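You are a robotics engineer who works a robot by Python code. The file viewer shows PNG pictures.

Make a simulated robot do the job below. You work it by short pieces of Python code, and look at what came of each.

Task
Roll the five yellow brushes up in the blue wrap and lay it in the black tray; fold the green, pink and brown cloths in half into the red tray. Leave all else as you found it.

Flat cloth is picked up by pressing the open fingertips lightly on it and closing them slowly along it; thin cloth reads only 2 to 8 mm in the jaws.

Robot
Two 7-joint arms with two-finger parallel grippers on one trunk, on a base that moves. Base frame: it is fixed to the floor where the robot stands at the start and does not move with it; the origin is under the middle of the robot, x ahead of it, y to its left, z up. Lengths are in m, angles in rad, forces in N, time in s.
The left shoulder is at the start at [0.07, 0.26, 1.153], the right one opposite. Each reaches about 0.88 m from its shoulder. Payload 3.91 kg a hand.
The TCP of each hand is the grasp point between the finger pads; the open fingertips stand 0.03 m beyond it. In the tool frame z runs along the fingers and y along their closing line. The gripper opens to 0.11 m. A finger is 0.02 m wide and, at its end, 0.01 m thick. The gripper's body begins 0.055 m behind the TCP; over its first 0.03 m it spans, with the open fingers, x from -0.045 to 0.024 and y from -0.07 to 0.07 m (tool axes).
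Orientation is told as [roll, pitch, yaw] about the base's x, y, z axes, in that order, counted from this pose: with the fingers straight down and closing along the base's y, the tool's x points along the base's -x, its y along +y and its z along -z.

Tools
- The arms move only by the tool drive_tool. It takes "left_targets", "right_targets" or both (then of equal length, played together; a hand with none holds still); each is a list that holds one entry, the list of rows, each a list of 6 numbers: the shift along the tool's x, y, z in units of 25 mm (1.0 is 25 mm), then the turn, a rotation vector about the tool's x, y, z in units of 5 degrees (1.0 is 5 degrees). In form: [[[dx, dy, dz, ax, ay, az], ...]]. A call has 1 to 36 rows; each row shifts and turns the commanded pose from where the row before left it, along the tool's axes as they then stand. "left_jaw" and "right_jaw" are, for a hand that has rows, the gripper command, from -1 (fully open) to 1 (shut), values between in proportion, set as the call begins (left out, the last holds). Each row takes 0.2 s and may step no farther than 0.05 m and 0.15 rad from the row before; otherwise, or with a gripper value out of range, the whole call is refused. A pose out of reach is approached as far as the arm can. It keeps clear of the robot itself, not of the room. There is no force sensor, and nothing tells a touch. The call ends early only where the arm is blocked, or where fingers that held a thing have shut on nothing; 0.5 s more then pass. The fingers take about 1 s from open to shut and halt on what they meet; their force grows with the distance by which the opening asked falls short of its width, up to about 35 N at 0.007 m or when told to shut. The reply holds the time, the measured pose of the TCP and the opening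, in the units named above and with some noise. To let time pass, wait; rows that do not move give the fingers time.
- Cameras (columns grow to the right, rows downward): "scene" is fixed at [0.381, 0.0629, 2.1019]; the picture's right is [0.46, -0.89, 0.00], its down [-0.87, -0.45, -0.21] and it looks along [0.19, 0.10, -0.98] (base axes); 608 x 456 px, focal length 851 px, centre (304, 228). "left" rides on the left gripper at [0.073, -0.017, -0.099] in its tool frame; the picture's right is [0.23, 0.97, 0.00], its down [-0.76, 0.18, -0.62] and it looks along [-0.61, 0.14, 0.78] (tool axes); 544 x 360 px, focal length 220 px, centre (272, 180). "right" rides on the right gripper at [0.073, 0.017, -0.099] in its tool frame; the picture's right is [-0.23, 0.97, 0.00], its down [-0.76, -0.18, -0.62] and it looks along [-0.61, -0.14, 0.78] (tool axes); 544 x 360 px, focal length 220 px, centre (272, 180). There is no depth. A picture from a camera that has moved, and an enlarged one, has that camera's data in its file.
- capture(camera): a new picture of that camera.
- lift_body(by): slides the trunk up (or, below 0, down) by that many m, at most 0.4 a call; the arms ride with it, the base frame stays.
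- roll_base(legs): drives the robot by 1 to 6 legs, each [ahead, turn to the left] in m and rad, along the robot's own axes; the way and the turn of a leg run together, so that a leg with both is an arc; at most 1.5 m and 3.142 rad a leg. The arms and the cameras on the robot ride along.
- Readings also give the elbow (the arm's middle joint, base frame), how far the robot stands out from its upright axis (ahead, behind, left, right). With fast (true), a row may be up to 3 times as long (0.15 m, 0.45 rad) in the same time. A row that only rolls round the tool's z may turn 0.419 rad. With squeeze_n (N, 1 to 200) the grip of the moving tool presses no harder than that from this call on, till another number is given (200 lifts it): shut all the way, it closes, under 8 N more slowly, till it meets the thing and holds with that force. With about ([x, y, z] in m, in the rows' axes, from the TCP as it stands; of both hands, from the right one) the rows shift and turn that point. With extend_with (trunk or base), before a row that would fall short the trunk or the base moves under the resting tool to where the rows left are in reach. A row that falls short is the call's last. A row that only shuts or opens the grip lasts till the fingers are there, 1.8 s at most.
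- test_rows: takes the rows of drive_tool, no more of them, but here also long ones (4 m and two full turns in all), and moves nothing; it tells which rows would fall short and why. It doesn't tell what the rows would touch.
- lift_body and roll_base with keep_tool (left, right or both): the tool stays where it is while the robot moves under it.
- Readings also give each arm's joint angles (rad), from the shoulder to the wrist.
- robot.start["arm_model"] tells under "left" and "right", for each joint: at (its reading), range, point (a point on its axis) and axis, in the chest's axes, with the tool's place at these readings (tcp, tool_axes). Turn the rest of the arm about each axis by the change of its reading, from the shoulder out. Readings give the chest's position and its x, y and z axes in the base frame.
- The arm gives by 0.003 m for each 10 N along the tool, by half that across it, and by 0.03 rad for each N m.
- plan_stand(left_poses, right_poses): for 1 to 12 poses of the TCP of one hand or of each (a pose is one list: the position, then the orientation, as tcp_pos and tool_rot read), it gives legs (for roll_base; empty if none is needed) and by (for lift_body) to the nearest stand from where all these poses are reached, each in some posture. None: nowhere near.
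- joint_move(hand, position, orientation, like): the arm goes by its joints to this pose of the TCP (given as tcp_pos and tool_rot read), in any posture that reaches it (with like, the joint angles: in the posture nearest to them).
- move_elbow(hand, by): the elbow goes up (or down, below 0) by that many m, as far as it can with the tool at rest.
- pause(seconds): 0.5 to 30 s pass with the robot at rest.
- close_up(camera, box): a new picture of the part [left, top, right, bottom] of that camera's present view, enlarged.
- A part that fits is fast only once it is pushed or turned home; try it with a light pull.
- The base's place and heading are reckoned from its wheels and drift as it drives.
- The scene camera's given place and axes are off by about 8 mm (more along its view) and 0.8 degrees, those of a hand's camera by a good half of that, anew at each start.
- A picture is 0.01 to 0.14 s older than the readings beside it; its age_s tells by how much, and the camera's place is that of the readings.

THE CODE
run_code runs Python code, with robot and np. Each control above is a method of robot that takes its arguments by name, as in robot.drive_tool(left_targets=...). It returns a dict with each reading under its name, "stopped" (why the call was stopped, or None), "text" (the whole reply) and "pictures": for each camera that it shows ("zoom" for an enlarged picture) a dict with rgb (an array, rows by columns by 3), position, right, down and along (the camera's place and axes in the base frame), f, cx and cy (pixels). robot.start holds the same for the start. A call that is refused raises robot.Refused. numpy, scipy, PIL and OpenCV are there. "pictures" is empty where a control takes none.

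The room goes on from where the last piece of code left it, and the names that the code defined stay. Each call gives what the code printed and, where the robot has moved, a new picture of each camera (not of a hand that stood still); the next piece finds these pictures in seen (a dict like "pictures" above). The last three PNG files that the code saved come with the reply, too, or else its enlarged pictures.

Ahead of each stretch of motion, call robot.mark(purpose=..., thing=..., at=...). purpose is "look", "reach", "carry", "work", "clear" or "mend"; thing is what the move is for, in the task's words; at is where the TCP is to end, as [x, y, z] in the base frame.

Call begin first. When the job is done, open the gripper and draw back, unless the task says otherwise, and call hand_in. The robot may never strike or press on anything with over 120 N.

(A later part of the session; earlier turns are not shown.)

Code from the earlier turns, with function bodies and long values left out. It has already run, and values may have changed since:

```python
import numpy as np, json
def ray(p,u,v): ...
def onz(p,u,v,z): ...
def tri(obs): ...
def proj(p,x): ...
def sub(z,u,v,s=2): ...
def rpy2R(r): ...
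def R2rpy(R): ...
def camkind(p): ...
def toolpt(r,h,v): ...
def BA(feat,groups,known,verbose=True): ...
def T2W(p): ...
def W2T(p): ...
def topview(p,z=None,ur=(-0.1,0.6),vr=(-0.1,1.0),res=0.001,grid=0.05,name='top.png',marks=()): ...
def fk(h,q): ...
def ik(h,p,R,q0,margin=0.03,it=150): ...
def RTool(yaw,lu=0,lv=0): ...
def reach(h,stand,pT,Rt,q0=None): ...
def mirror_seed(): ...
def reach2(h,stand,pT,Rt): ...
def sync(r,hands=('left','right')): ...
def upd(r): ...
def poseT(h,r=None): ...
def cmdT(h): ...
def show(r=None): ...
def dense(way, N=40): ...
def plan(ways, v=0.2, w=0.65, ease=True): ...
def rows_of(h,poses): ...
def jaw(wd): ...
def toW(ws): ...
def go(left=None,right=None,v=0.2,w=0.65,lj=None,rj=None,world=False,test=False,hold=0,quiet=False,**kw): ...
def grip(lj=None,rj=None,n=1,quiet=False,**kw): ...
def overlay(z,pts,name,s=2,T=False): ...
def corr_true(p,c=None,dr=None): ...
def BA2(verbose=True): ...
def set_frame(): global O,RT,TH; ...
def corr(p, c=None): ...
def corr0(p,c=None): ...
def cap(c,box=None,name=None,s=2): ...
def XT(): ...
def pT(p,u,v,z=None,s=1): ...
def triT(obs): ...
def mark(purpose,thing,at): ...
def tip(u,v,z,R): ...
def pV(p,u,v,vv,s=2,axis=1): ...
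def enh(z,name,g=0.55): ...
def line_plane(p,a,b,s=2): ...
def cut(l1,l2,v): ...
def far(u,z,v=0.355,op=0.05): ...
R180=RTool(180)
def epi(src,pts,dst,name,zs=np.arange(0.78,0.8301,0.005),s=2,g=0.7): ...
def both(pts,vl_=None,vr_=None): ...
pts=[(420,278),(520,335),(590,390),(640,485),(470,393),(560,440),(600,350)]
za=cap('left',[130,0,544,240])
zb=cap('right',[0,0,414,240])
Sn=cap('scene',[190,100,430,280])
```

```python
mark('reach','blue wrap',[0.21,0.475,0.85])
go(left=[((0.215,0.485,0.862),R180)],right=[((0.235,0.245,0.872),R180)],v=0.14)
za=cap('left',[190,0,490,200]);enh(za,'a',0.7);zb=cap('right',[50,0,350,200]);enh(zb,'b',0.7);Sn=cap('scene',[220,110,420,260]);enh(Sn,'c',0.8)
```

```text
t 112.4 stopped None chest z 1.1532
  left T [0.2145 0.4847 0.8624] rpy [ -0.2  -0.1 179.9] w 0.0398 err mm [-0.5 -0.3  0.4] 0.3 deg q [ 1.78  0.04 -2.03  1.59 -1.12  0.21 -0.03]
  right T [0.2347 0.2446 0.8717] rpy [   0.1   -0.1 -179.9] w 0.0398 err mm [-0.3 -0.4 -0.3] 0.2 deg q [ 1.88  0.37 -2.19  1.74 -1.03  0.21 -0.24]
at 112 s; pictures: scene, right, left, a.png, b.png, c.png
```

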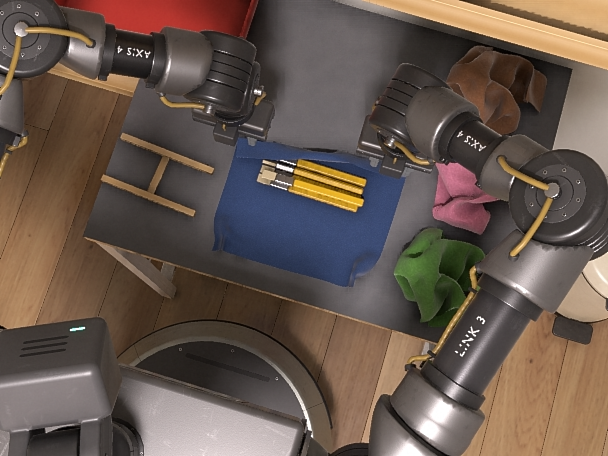

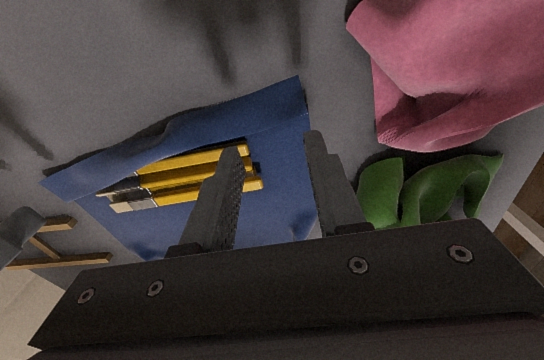

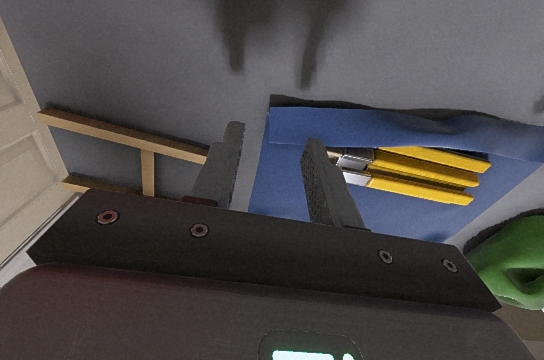

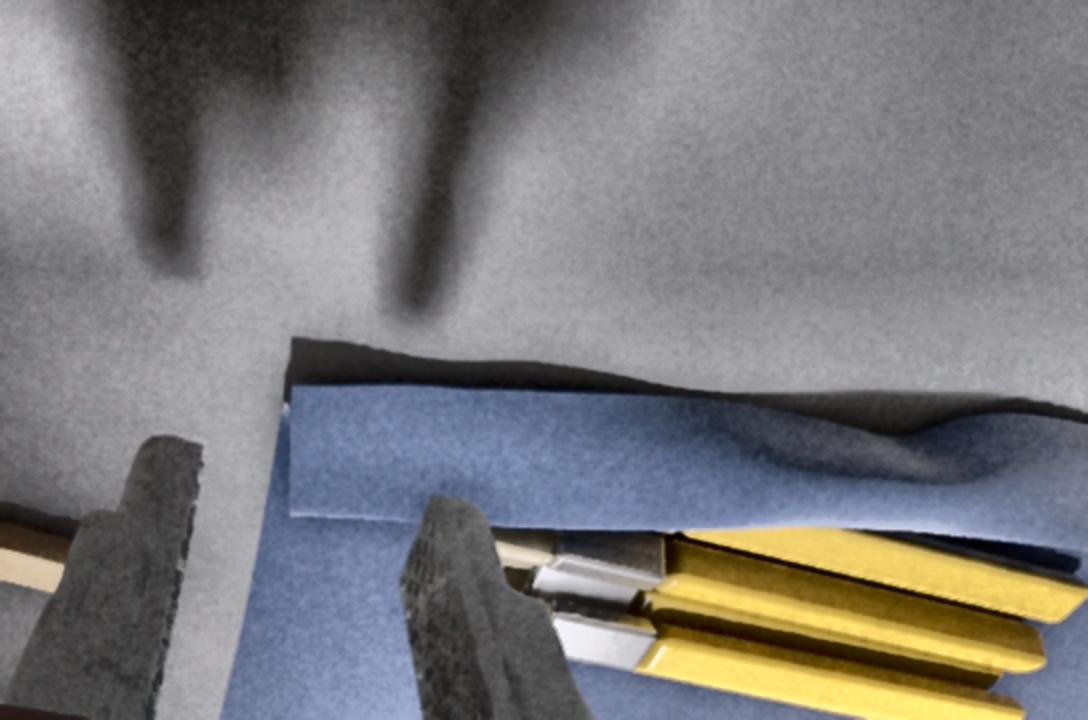

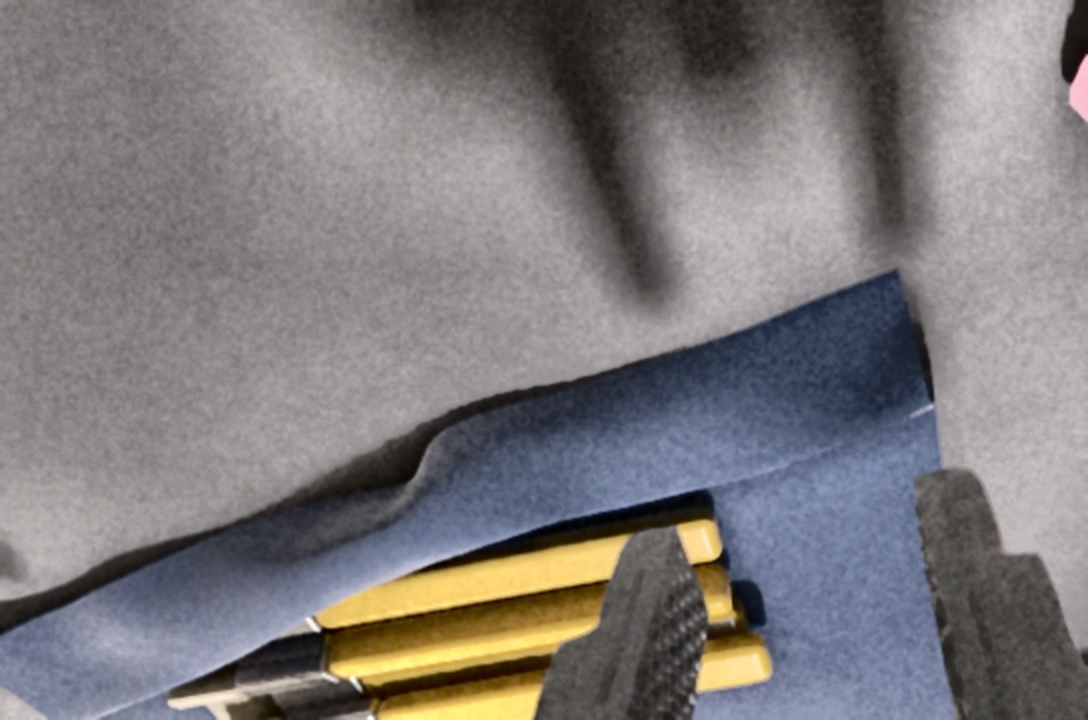

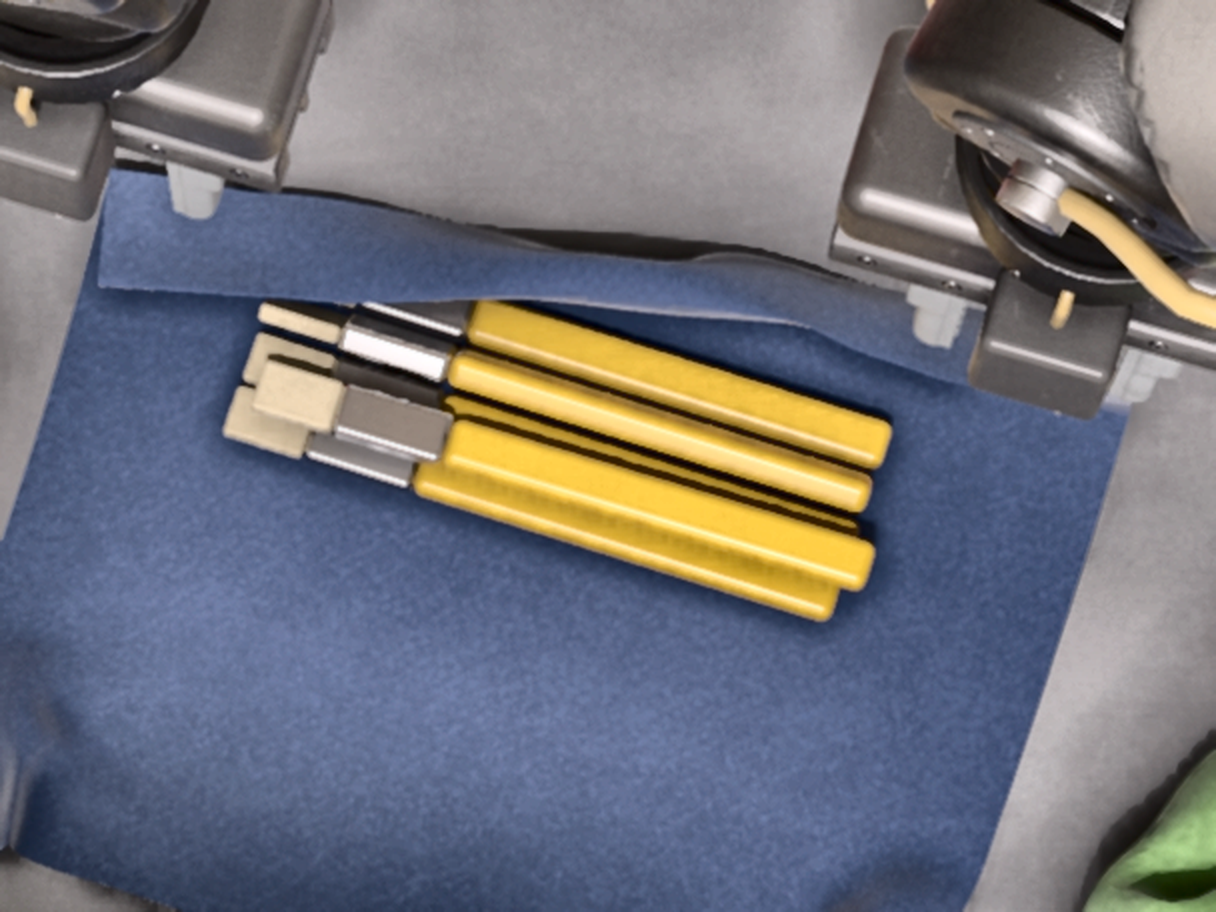

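```python
print('L corner',triT([(za,293/2,386/2),(Sn,110/2,170/2)]),'L apex',triT([(za,290/2,516/2),(Sn,99/2,287/2)]),'L backfold',pT(za,286,405,0.784,2))
print('R corner',pT(zb,897,270,0.781,2),'edge',pT(zb,740,333,0.781,2),pT(zb,600,372,0.782,2),'R backfold',pT(zb,918,322,0.783,2),'R apex',pT(zb,933,406,0.784,2))
```

```text
L corner (array([0.2211, 0.4907, 0.7892]), array([0., 0.])) L apex (array([0.1895, 0.4842, 0.789 ]), array([0.0003, 0.0003])) L backfold [0.2146 0.491  0.784 ]
R corner [0.2619 0.2191 0.781 ] edge [0.2569 0.2552 0.781 ] [0.256  0.2887 0.782 ] R backfold [0.251  0.2164 0.783 ] R apex [0.2318 0.2156 0.784 ]
at 112 s; pictures: none, as the robot has not moved
```

```python
mark('mend','blue wrap',[0.235,0.465,0.81])
R188=RTool(188)
L=[((0.176,0.474,0.835),R180),((0.173,0.473,0.8138),R180),((0.2,0.473,0.8138),R180),((0.199,0.473,0.832),R180),((0.225,0.468,0.836),R180)]
Rr=[((0.255,0.244,0.85),R188),((0.2595,0.244,0.835),R188),((0.2595,0.244,0.82),R188),((0.2595,0.244,0.813),R188),((0.2595,0.244,0.8097),R188)]
go(left=L,right=Rr,v=[0.12,0.06,0.04,0.06,0.08],lj=0.03,rj=0.036)
za=cap('left',[190,20,430,180]);enh(za,'a',0.7);zb=cap('right',[160,40,370,180]);enh(zb,'b',0.7);Sn=cap('scene',[220,110,420,260]);enh(Sn,'c',0.8)
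```

```text
t 115.3 stopped None chest z 1.1542
  left T [0.2243 0.4678 0.8368] rpy [ -0.2  -0.1 179.9] w 0.0298 err mm [-0.7 -0.2  0.8] 0.3 deg q [ 1.74 -0.02 -2.06  1.48 -1.09  0.21 -0.07]
  right T [0.2591 0.2437 0.8111] rpy [   0.     0.  -172.2] w 0.0358 err mm [-0.4 -0.3  1.4] 0.2 deg q [ 1.74  0.34 -2.19  1.56 -1.    0.16 -0.48]
at 115 s; pictures: scene, right, left, a.png, b.png, c.png
```

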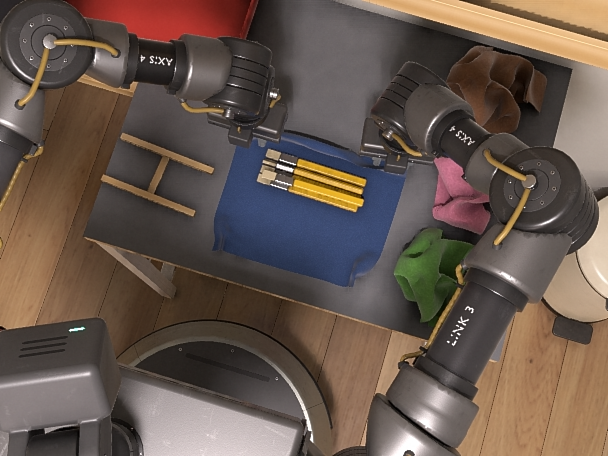

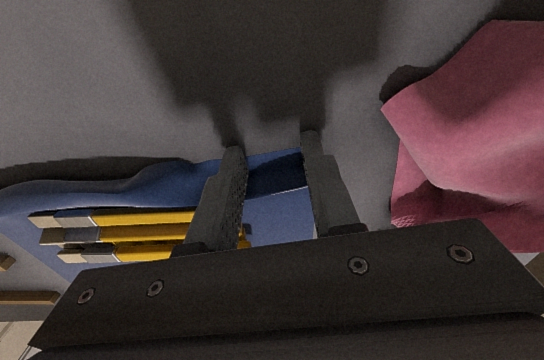

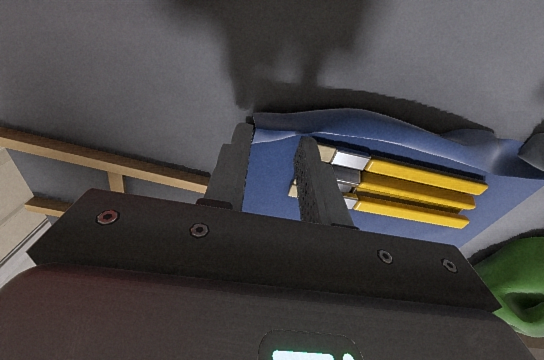

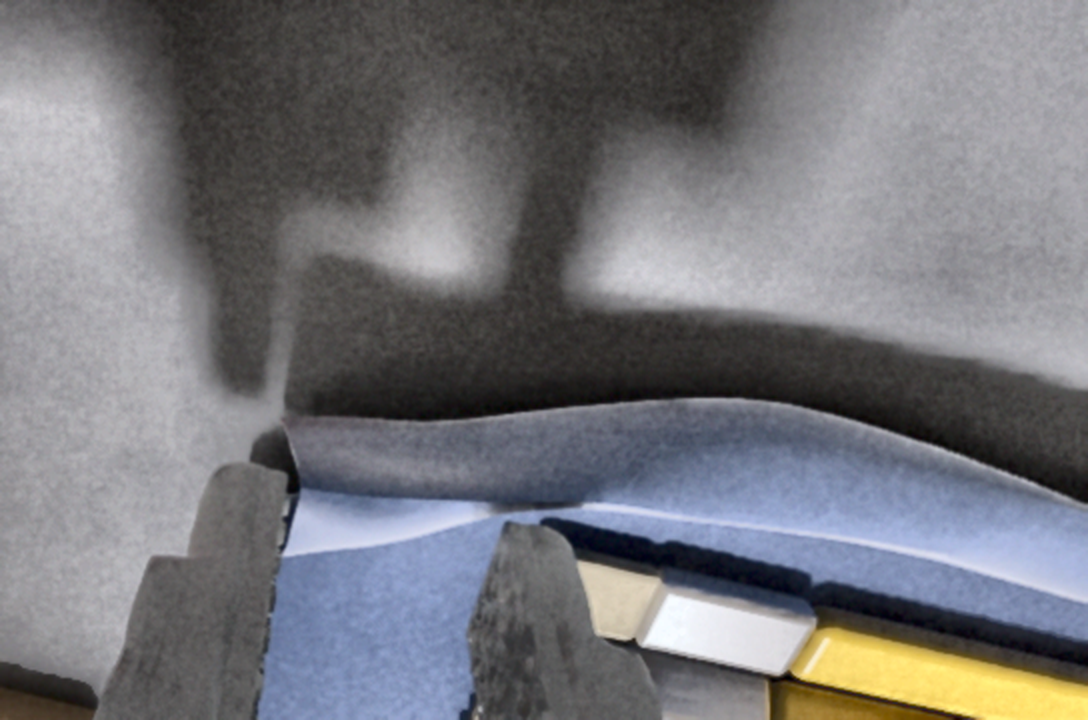

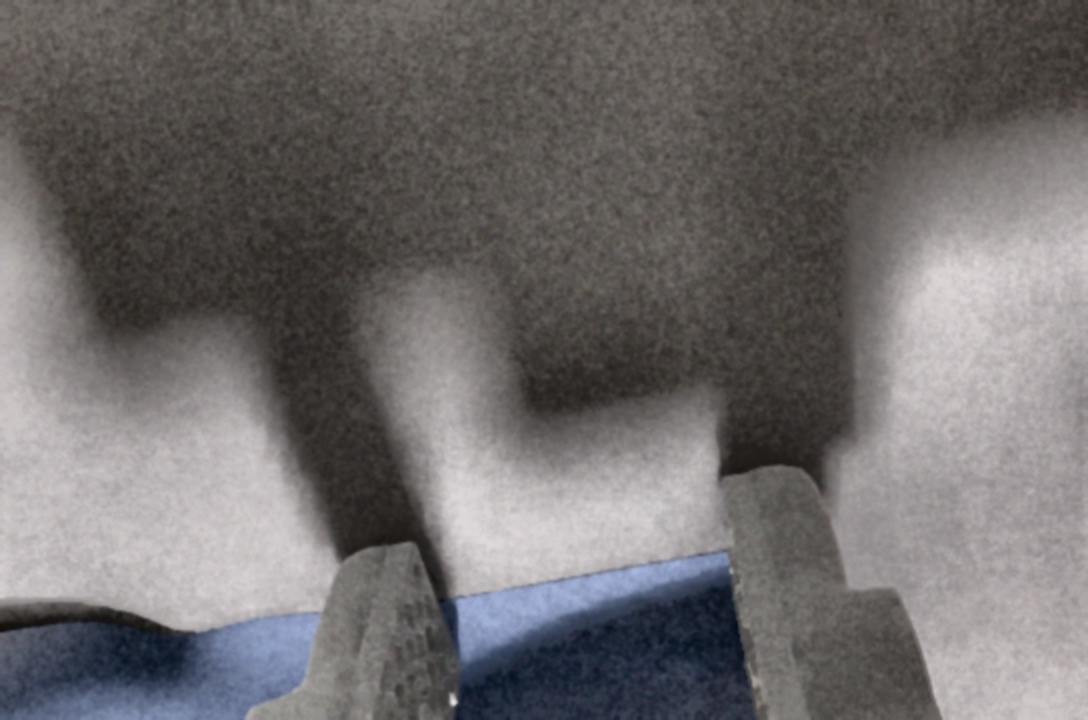

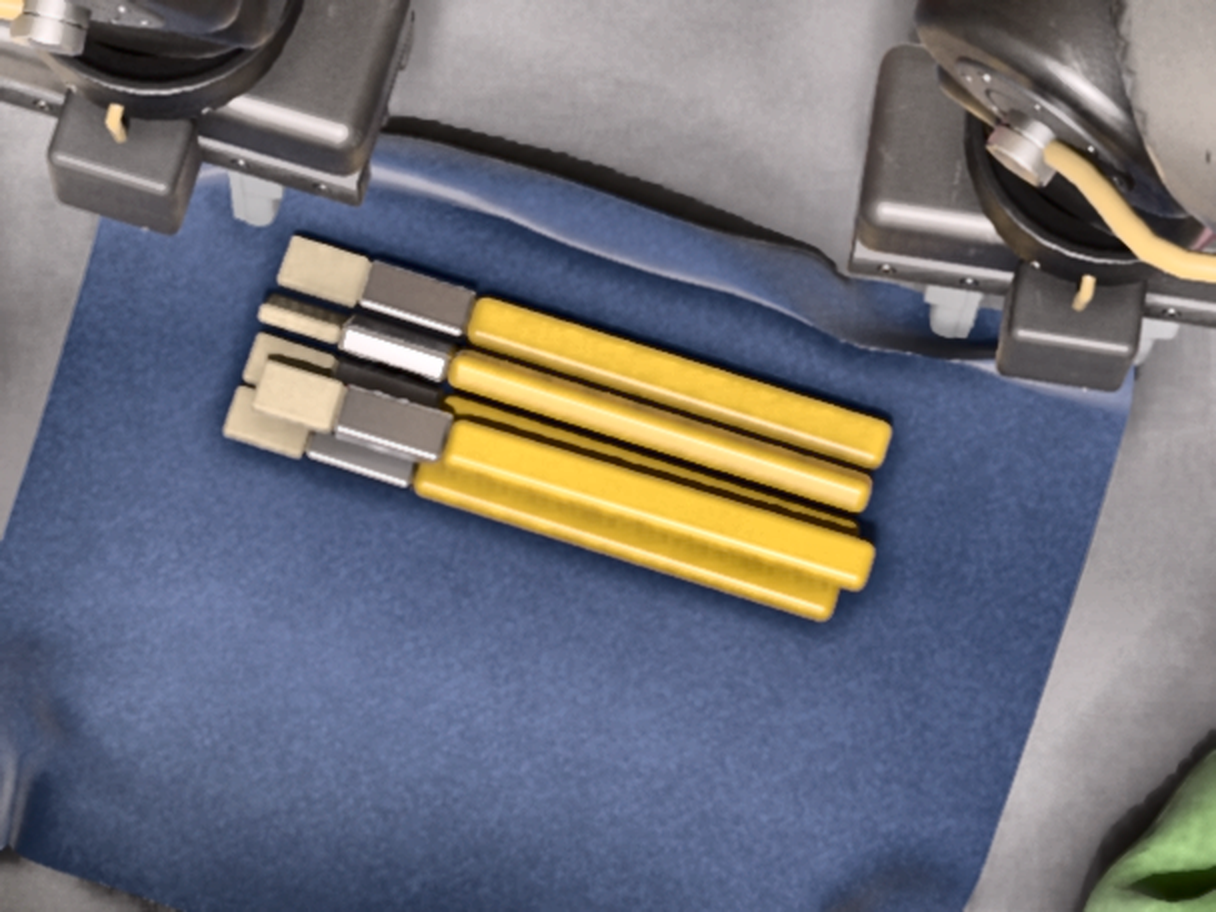

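```python
zb2=cap('right',[0,130,150,260])
pL,RL=poseT('left')
ft=pL+RL@np.array([0.01,-0.0185,0.03]);ft2=pL+RL@np.array([-0.01,-0.0185,0.03]);print('finger',ft,ft2,'shadow end',pT(za,240,397,0.78,2))
sh=pT(za,297,250,0.78,2);print('corner shadow',sh,[pT(za,283,418,z,2) for z in(0.785,0.79,0.8,0.81)])
print('edge',[pT(za,520,410,z,2) for z in(0.79,0.8,0.81)],'crease',[pT(za,299,490,z,2) for z in(0.783,0.79,0.8)],'front',[pT(za,285,557,z,2) for z in(0.783,0.79,0.8)])
epi(za,[(283,418),(520,410),(740,398),(299,490)],zb2,'b',zs=np.arange(0.78,0.8201,0.005));epi(za,[(740,398),(900,435),(1050,490),(800,530)],Sn,'c',zs=np.arange(0.78,0.8201,0.005))
```

```text
finger [0.2343 0.4864 0.8069] [0.2143 0.4865 0.8069] shadow end [0.2319 0.4942 0.78  ]
corner shadow [0.2554 0.4892 0.78  ] [array([0.2321, 0.4869, 0.785 ]), array([0.2341, 0.4869, 0.79  ]), array([0.2382, 0.4868, 0.8   ]), array([0.2423, 0.4867, 0.81  ])]
edge [array([0.2433, 0.4524, 0.79  ]), array([0.2468, 0.4547, 0.8   ]), array([0.2502, 0.457 , 0.81  ])] crease [array([0.2197, 0.4823, 0.783 ]), array([0.2231, 0.4825, 0.79  ]), array([0.228 , 0.4827, 0.8   ])] front [array([0.2068, 0.4825, 0.783 ]), array([0.2108, 0.4826, 0.79  ]), array([0.2165, 0.4828, 0.8   ])]
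at 115 s; pictures: b.png, c.png
```

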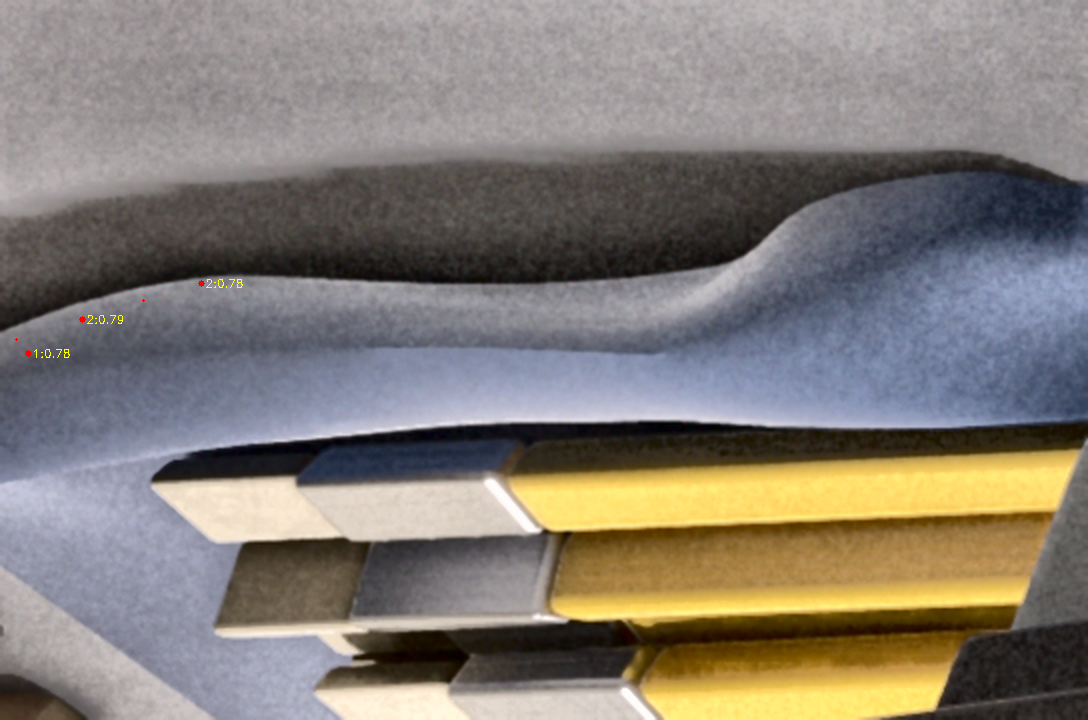

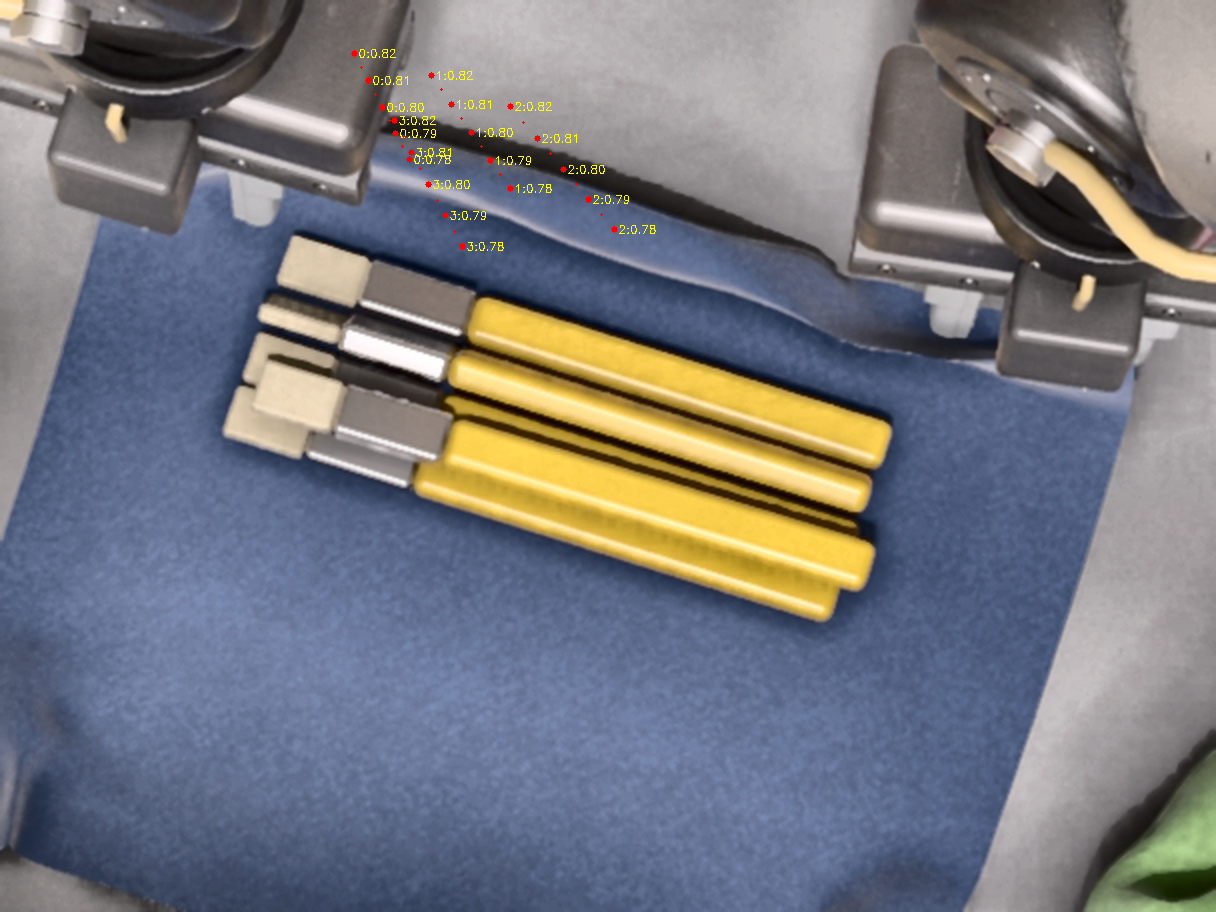

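```python
mark('reach','blue wrap',[0.236,0.465,0.83])
pr_=cmdT('right')[0]
L=[((0.222,0.468,0.858),RTool(195)),((0.236,0.468,0.858),RTool(270))]
go(left=L,right=[(pr_+[0,0.001,0],R188),(pr_+[0,0.005,0],R188)],v=0.08,w=0.6,lj=0.036,rj=0,squeeze_n=7.5)
za=cap('left',[190,20,400,160]);enh(za,'a',0.7);zb=cap('right',[60,60,370,260]);enh(zb,'b',0.7);Sn=cap('scene',[220,110,420,260]);enh(Sn,'c',0.8)
```

```text
t 118.8 stopped None chest z 1.1536
  left T [0.2356 0.4677 0.8589] rpy [  0.   0. -90.] w 0.0358 err mm [-0.4 -0.3  0.9] 0.0 deg q [ 1.7   0.01 -1.92  1.42 -1.25  0.18  1.42]
  right T [0.2585 0.2478 0.8111] rpy [   0.    0. -172.] w 0.002 err mm [-1.  -1.2  1.4] 0.0 deg q [ 1.73  0.33 -2.19  1.56 -1.01  0.16 -0.48]
at 119 s; pictures: scene, right, left, a.png, b.png, c.png
```

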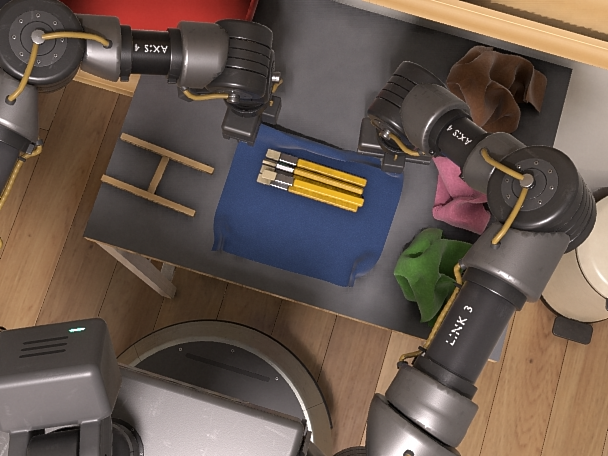

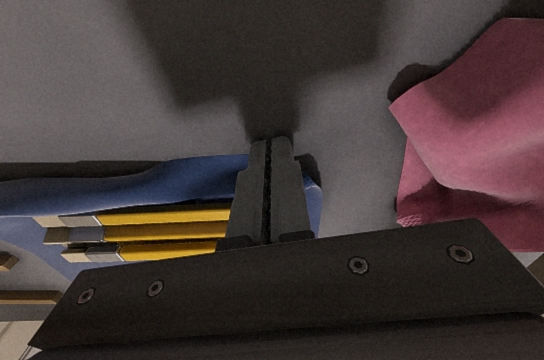

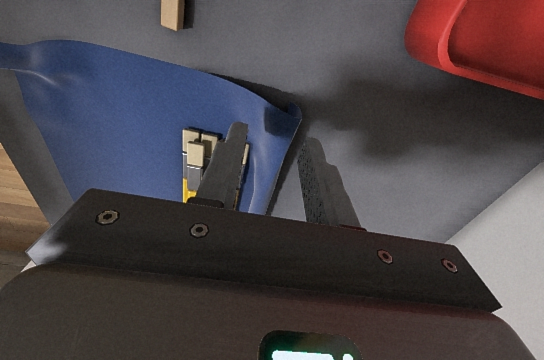

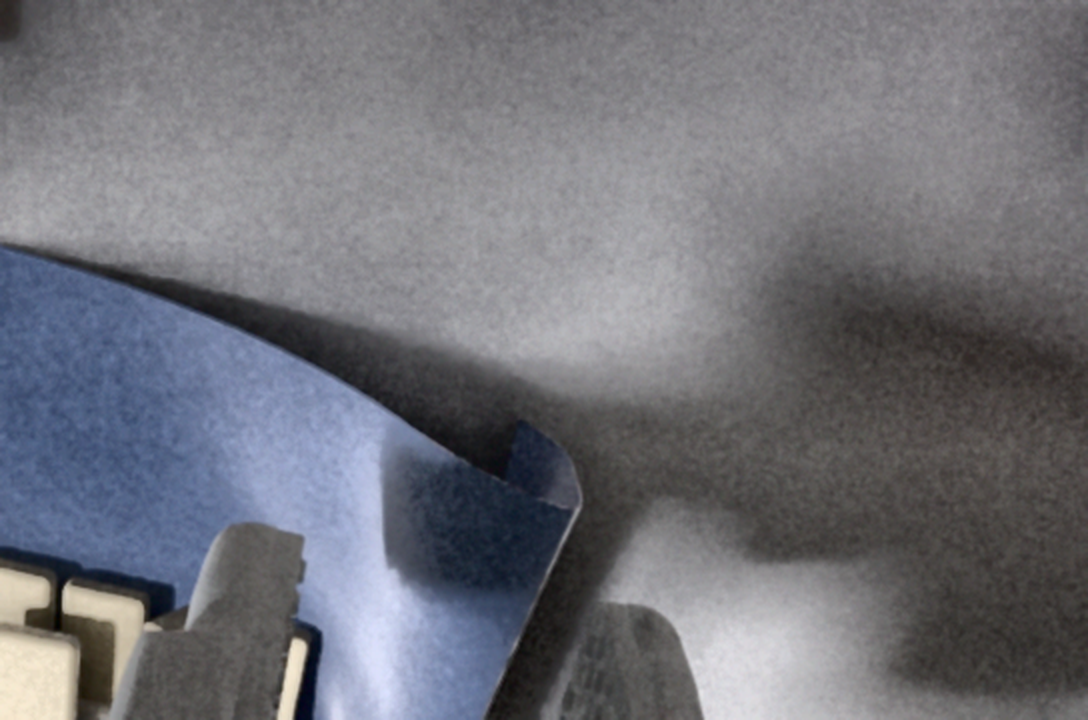

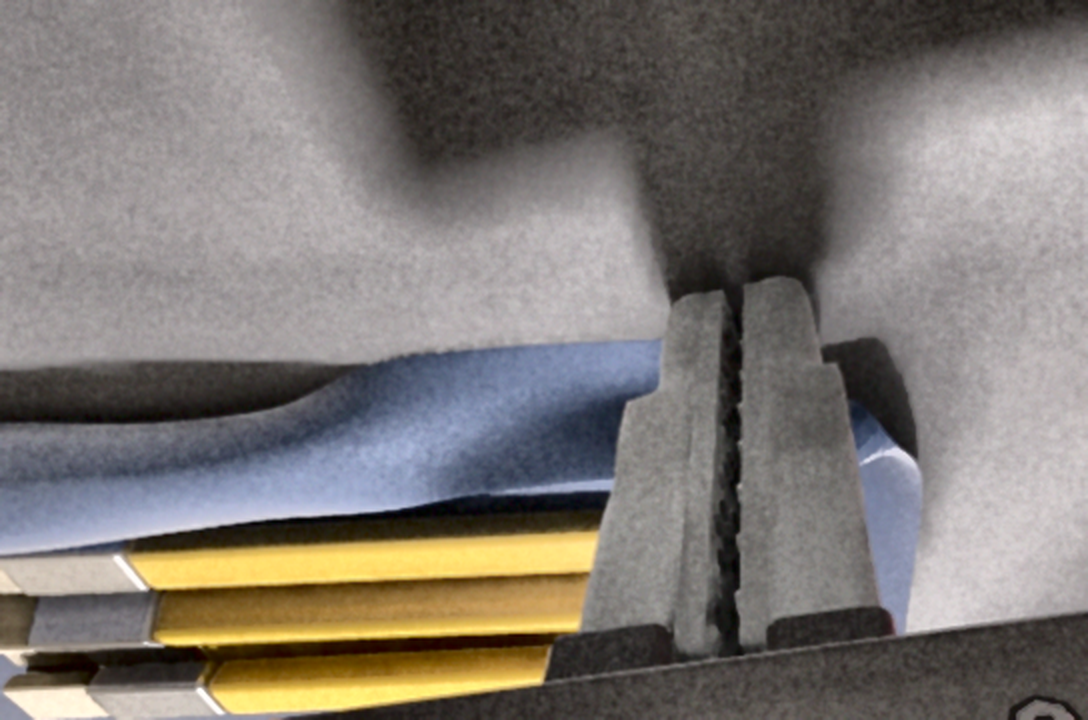

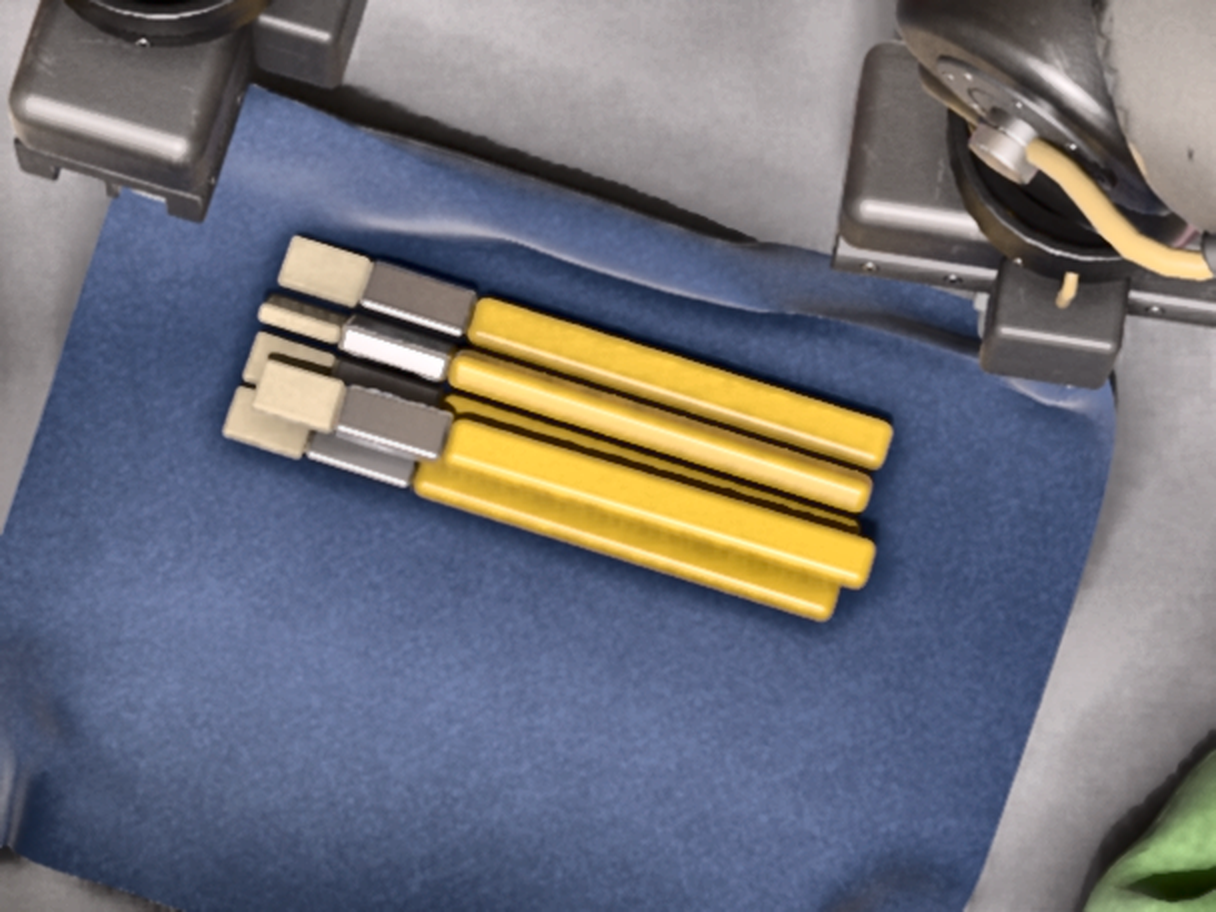

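```python
mark('work','blue wrap',[0.298,0.243,0.818])
go(right=[((0.266,0.247,0.822),R188),((0.298,0.243,0.818),RTool(182))],v=0.04,rj=0,squeeze_n=12)
za=cap('left',[190,20,400,160]);enh(za,'a',0.7);zb=cap('right',[0,40,370,280]);enh(zb,'b',0.7);Sn=cap('scene',[220,100,420,250]);enh(Sn,'c',0.8)
```

```text
t 120.6 stopped None chest z 1.1536
  left T [0.2356 0.4679 0.8587] rpy [  0.    0.  -90.2] w 0.0358 err mm [-0.4 -0.1  0.7] 0.2 deg q [ 1.7   0.01 -1.92  1.42 -1.25  0.18  1.41]
  right T [0.2969 0.2425 0.8181] rpy [   0.     0.  -178.1] w 0.0018 err mm [-1.1 -0.5  0.1] 0.1 deg q [ 1.72  0.29 -2.19  1.38 -1.03  0.25 -0.49]
at 121 s; pictures: scene, right, a.png, b.png, c.png
```

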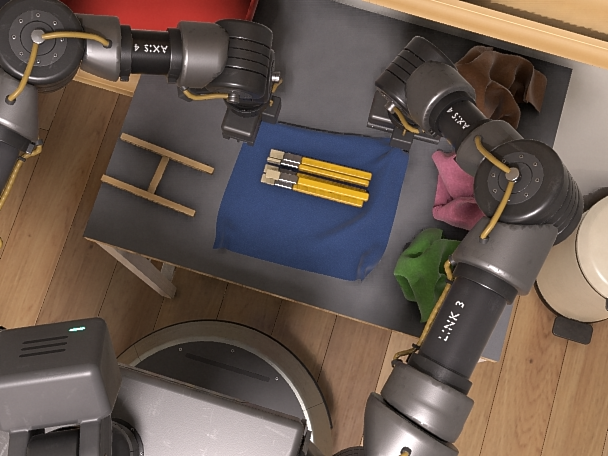

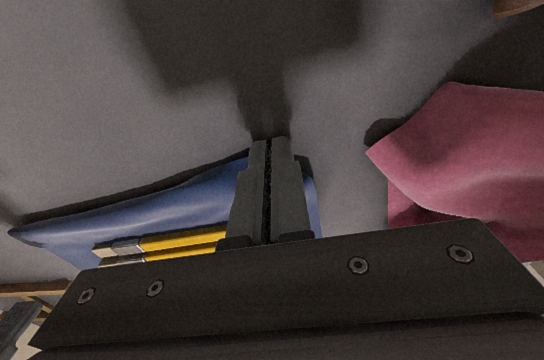

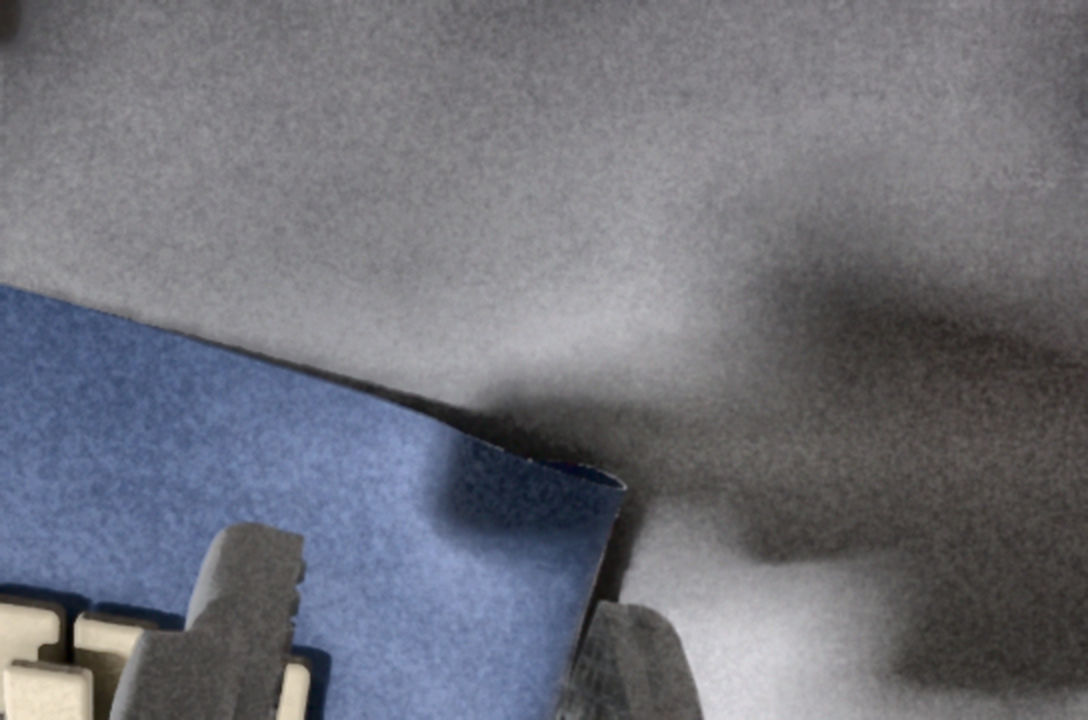

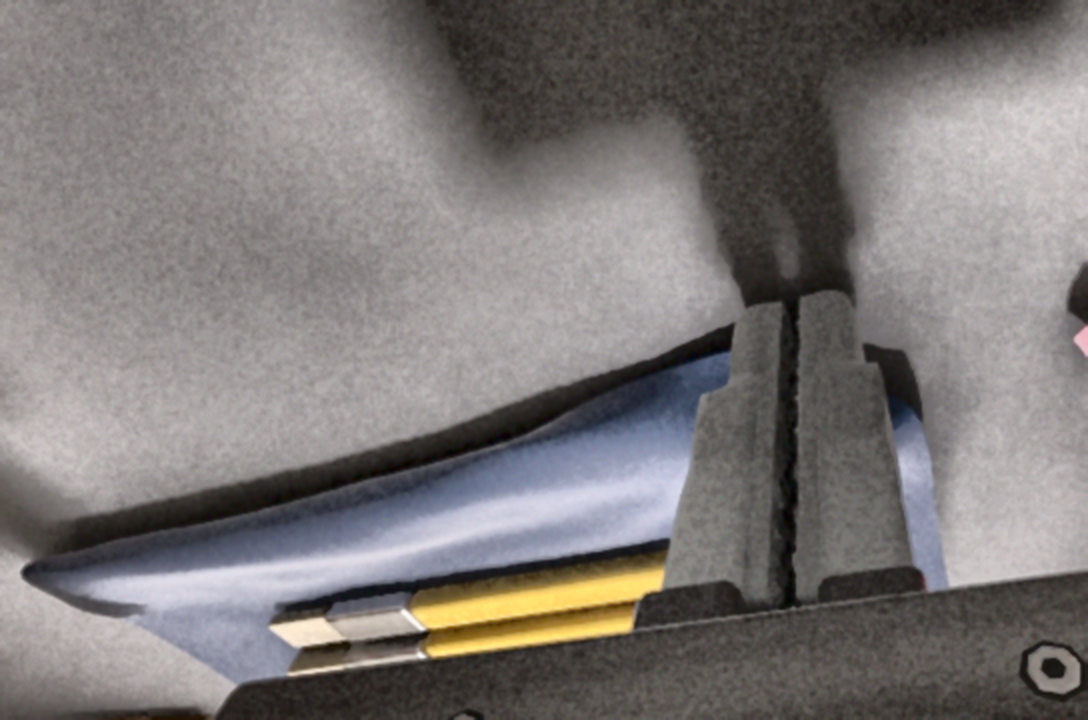

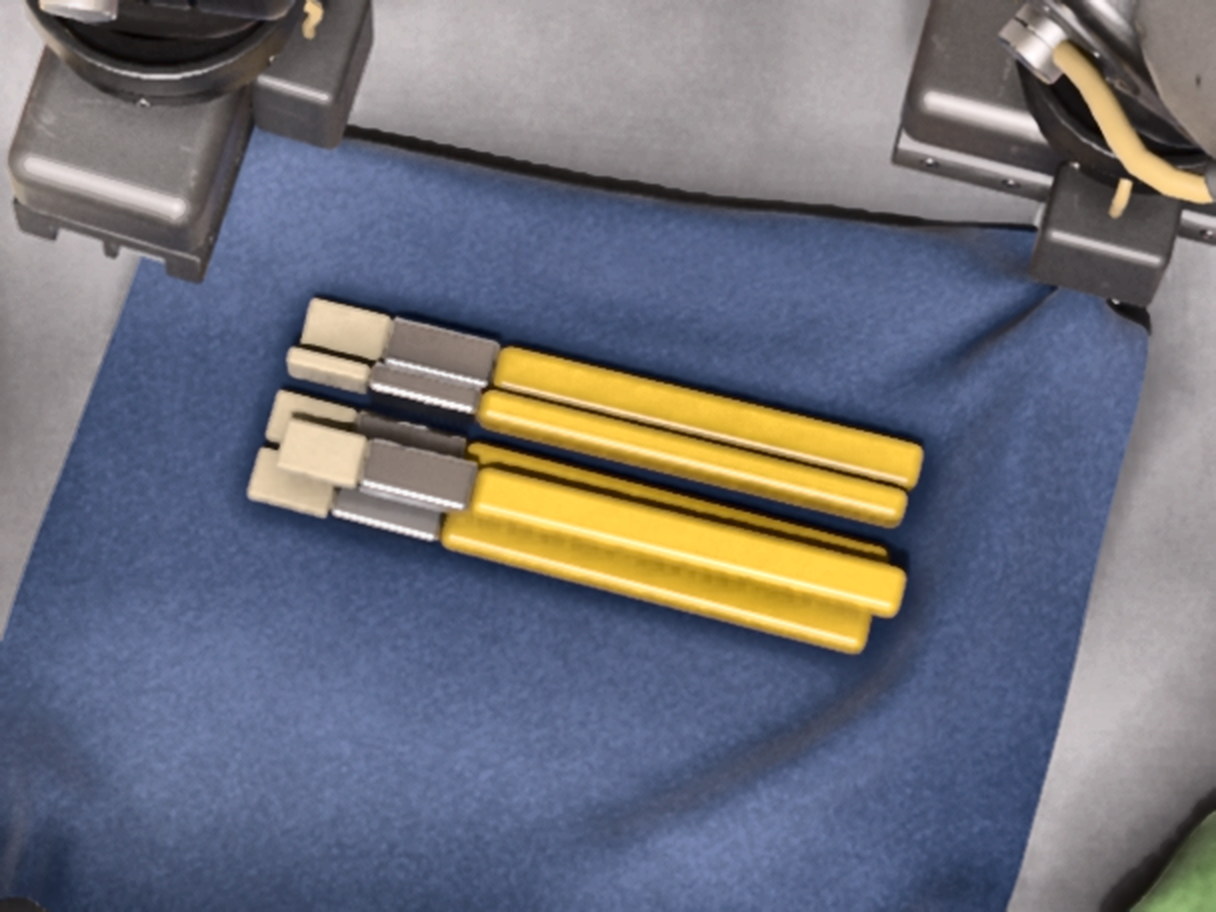

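```python
a_,b_=pT(Sn,442,545,0.783,2),pT(Sn,858,654,0.783,2);c_,d_=pT(Sn,503,347,0.788,2),pT(Sn,920,445,0.788,2);print(a_,b_,c_,d_,pT(Sn,248,497,0.785,2))
ang=np.degrees(np.arctan2((b_-a_)[0]+(d_-c_)[0],-(b_-a_)[1]-(d_-c_)[1]));mid=(a_+c_)/2;dirv=np.array([np.sin(np.radians(ang)),-np.cos(np.radians(ang)),0]);g=mid+dirv*0.021;print(ang,g)
mark('clear','blue wrap',[0.29,0.243,0.86])
grip(rj=0.04,squeeze_n=200,quiet=True)
mark('reach','yellow brushes',[g[0],g[1],0.813])
Rg=RTool(270+ang)
go(right=[((0.292,0.243,0.855),RTool(182)),((0.12,0.215,0.90),R180),((0.07,0.215,0.90),R180)],left=[((0.23,0.46,0.858),RTool(270)),((g[0]+0.005,g[1]+0.02,0.85),Rg),((g[0],g[1],0.838),Rg)],v=[0.12,0.2,0.12],lj=0.072)
za=cap('left',[120,0,460,225]);enh(za,'a',0.8);Sn=cap('scene',[190,100,430,300]);topview(Sn,z=0.783,ur=(0.02,0.32),vr=(0.18,0.52),res=0.0003,grid=0.02)
```

```text
[0.1658 0.3822 0.783 ] [0.1691 0.2694 0.783 ] [0.2208 0.382  0.788 ] [0.2269 0.2692 0.788 ] [0.1631 0.4347 0.785 ]
2.3545480291984195 [0.1942 0.3611 0.7855]
t 123.9 stopped None chest z 1.1532
  left T [0.1944 0.3606 0.8389] rpy [ -0.2   0.2 -88. ] w 0.0718 err mm [ 0.2 -0.6  0.9] 0.5 deg q [ 1.68 -0.27 -1.96  1.27 -1.2   0.23  1.59]
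  right T [0.0692 0.2143 0.9001] rpy [   0.2    0.1 -179.7] w 0.0398 err mm [-0.8 -0.7  0.1] 0.4 deg q [ 1.96  0.56 -2.08  2.44 -1.14 -0.    0.22]
at 124 s; pictures: scene, right, left, a.png, top.png
```

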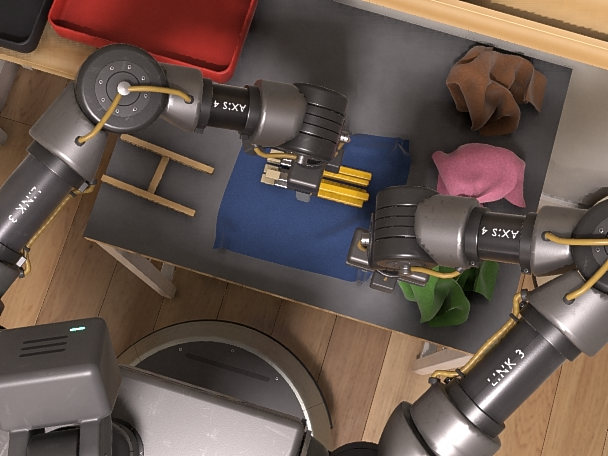

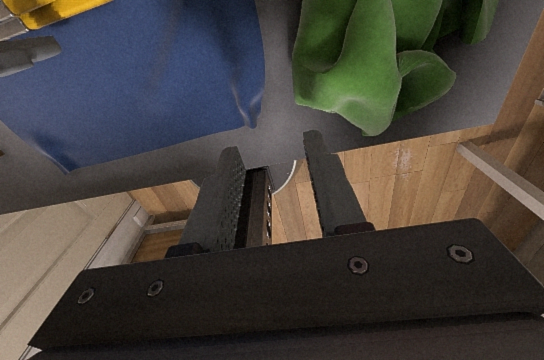

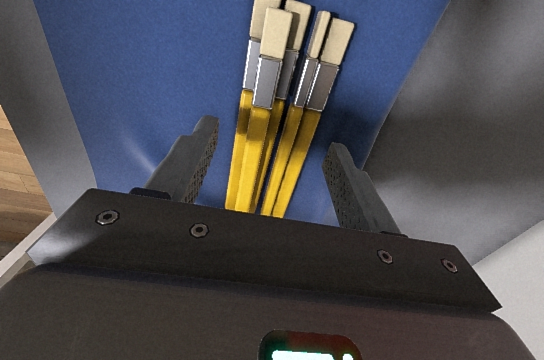

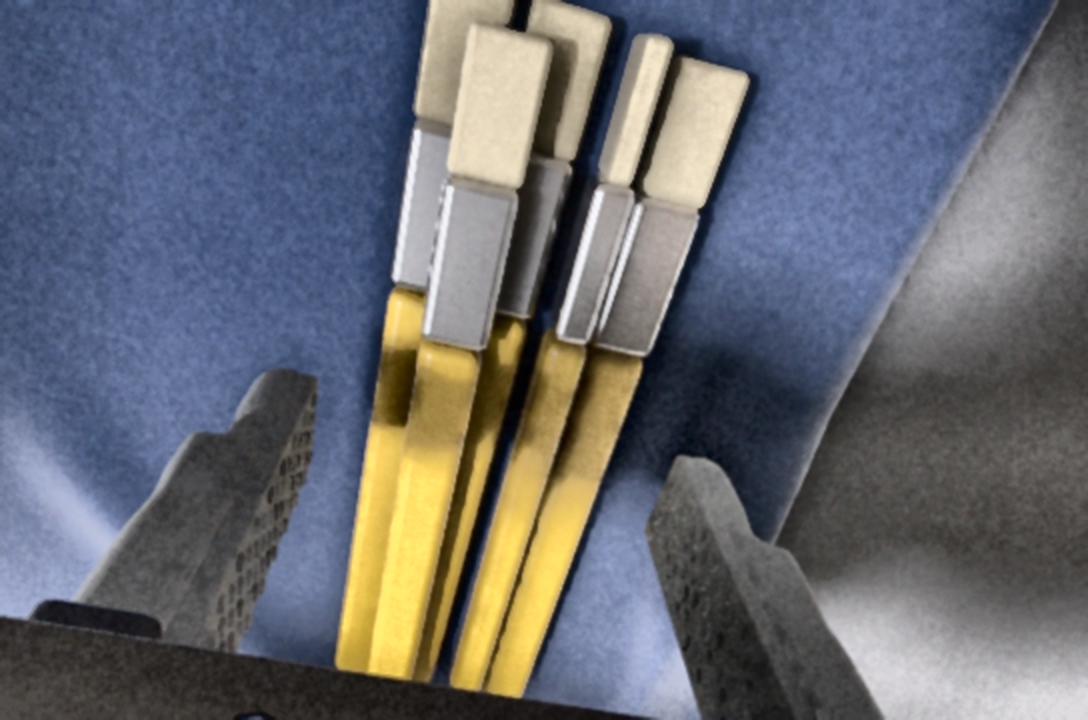

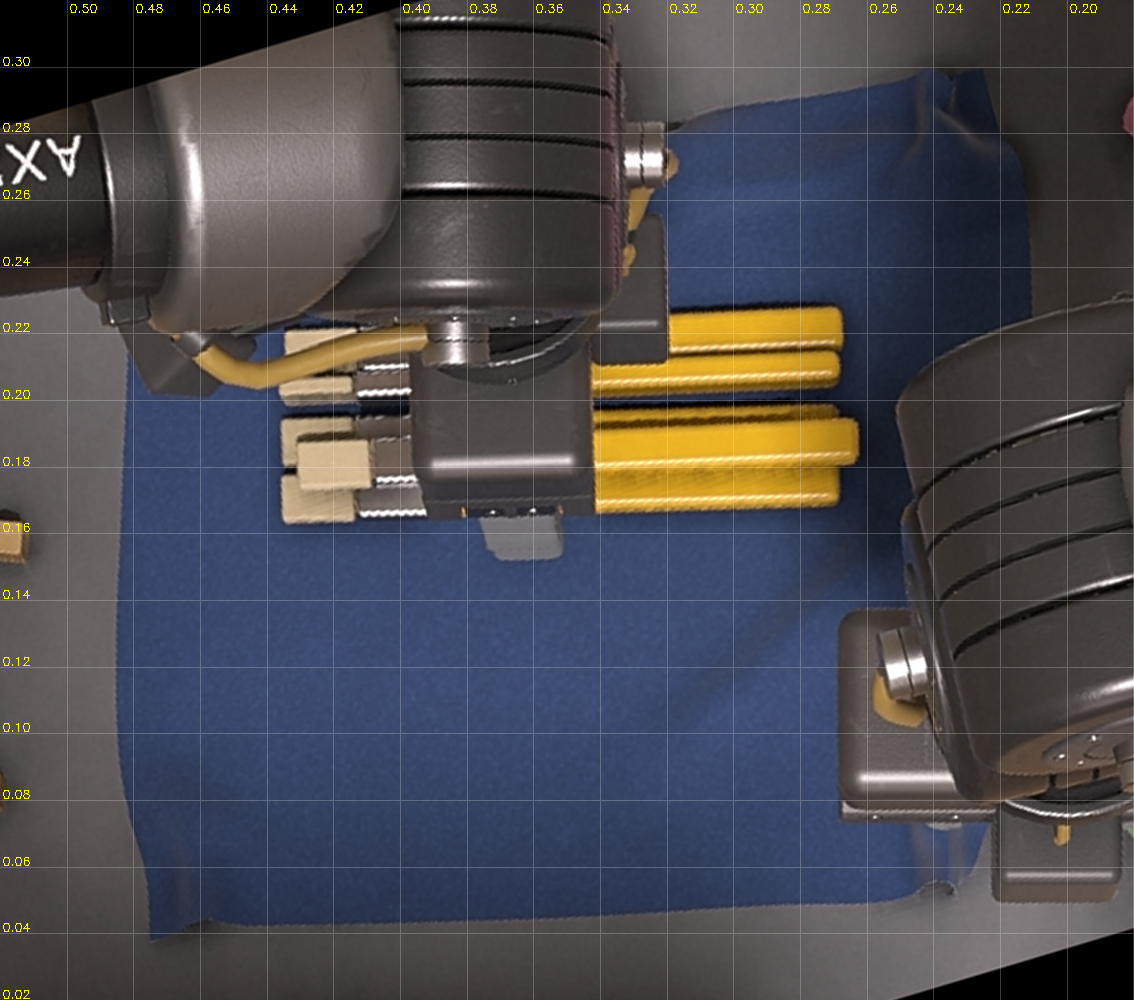

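```python
go(left=[((g[0],g[1],0.8122),Rg)],v=0.05,quiet=True)
grip(lj=0,squeeze_n=7.5,n=6)
za=cap('left',[120,0,460,225]);enh(za,'a',0.8)
```

```text
t 131.4 stopped None chest z 1.1531
  left T [0.1941 0.3604 0.8127] rpy [ -0.2   0.2 -87.9] w 0.0514 err mm [-0.1 -0.7  0.5] 0.4 deg q [ 1.63 -0.28 -1.99  1.23 -1.18  0.2   1.57]
  right T [0.0694 0.2141 0.9001] rpy [   0.2    0.  -179.7] w 0.0398 err mm [-0.6 -0.9  0.1] 0.3 deg q [ 1.96  0.56 -2.08  2.44 -1.14 -0.    0.22]
at 132 s; pictures: scene, left, a.png
```

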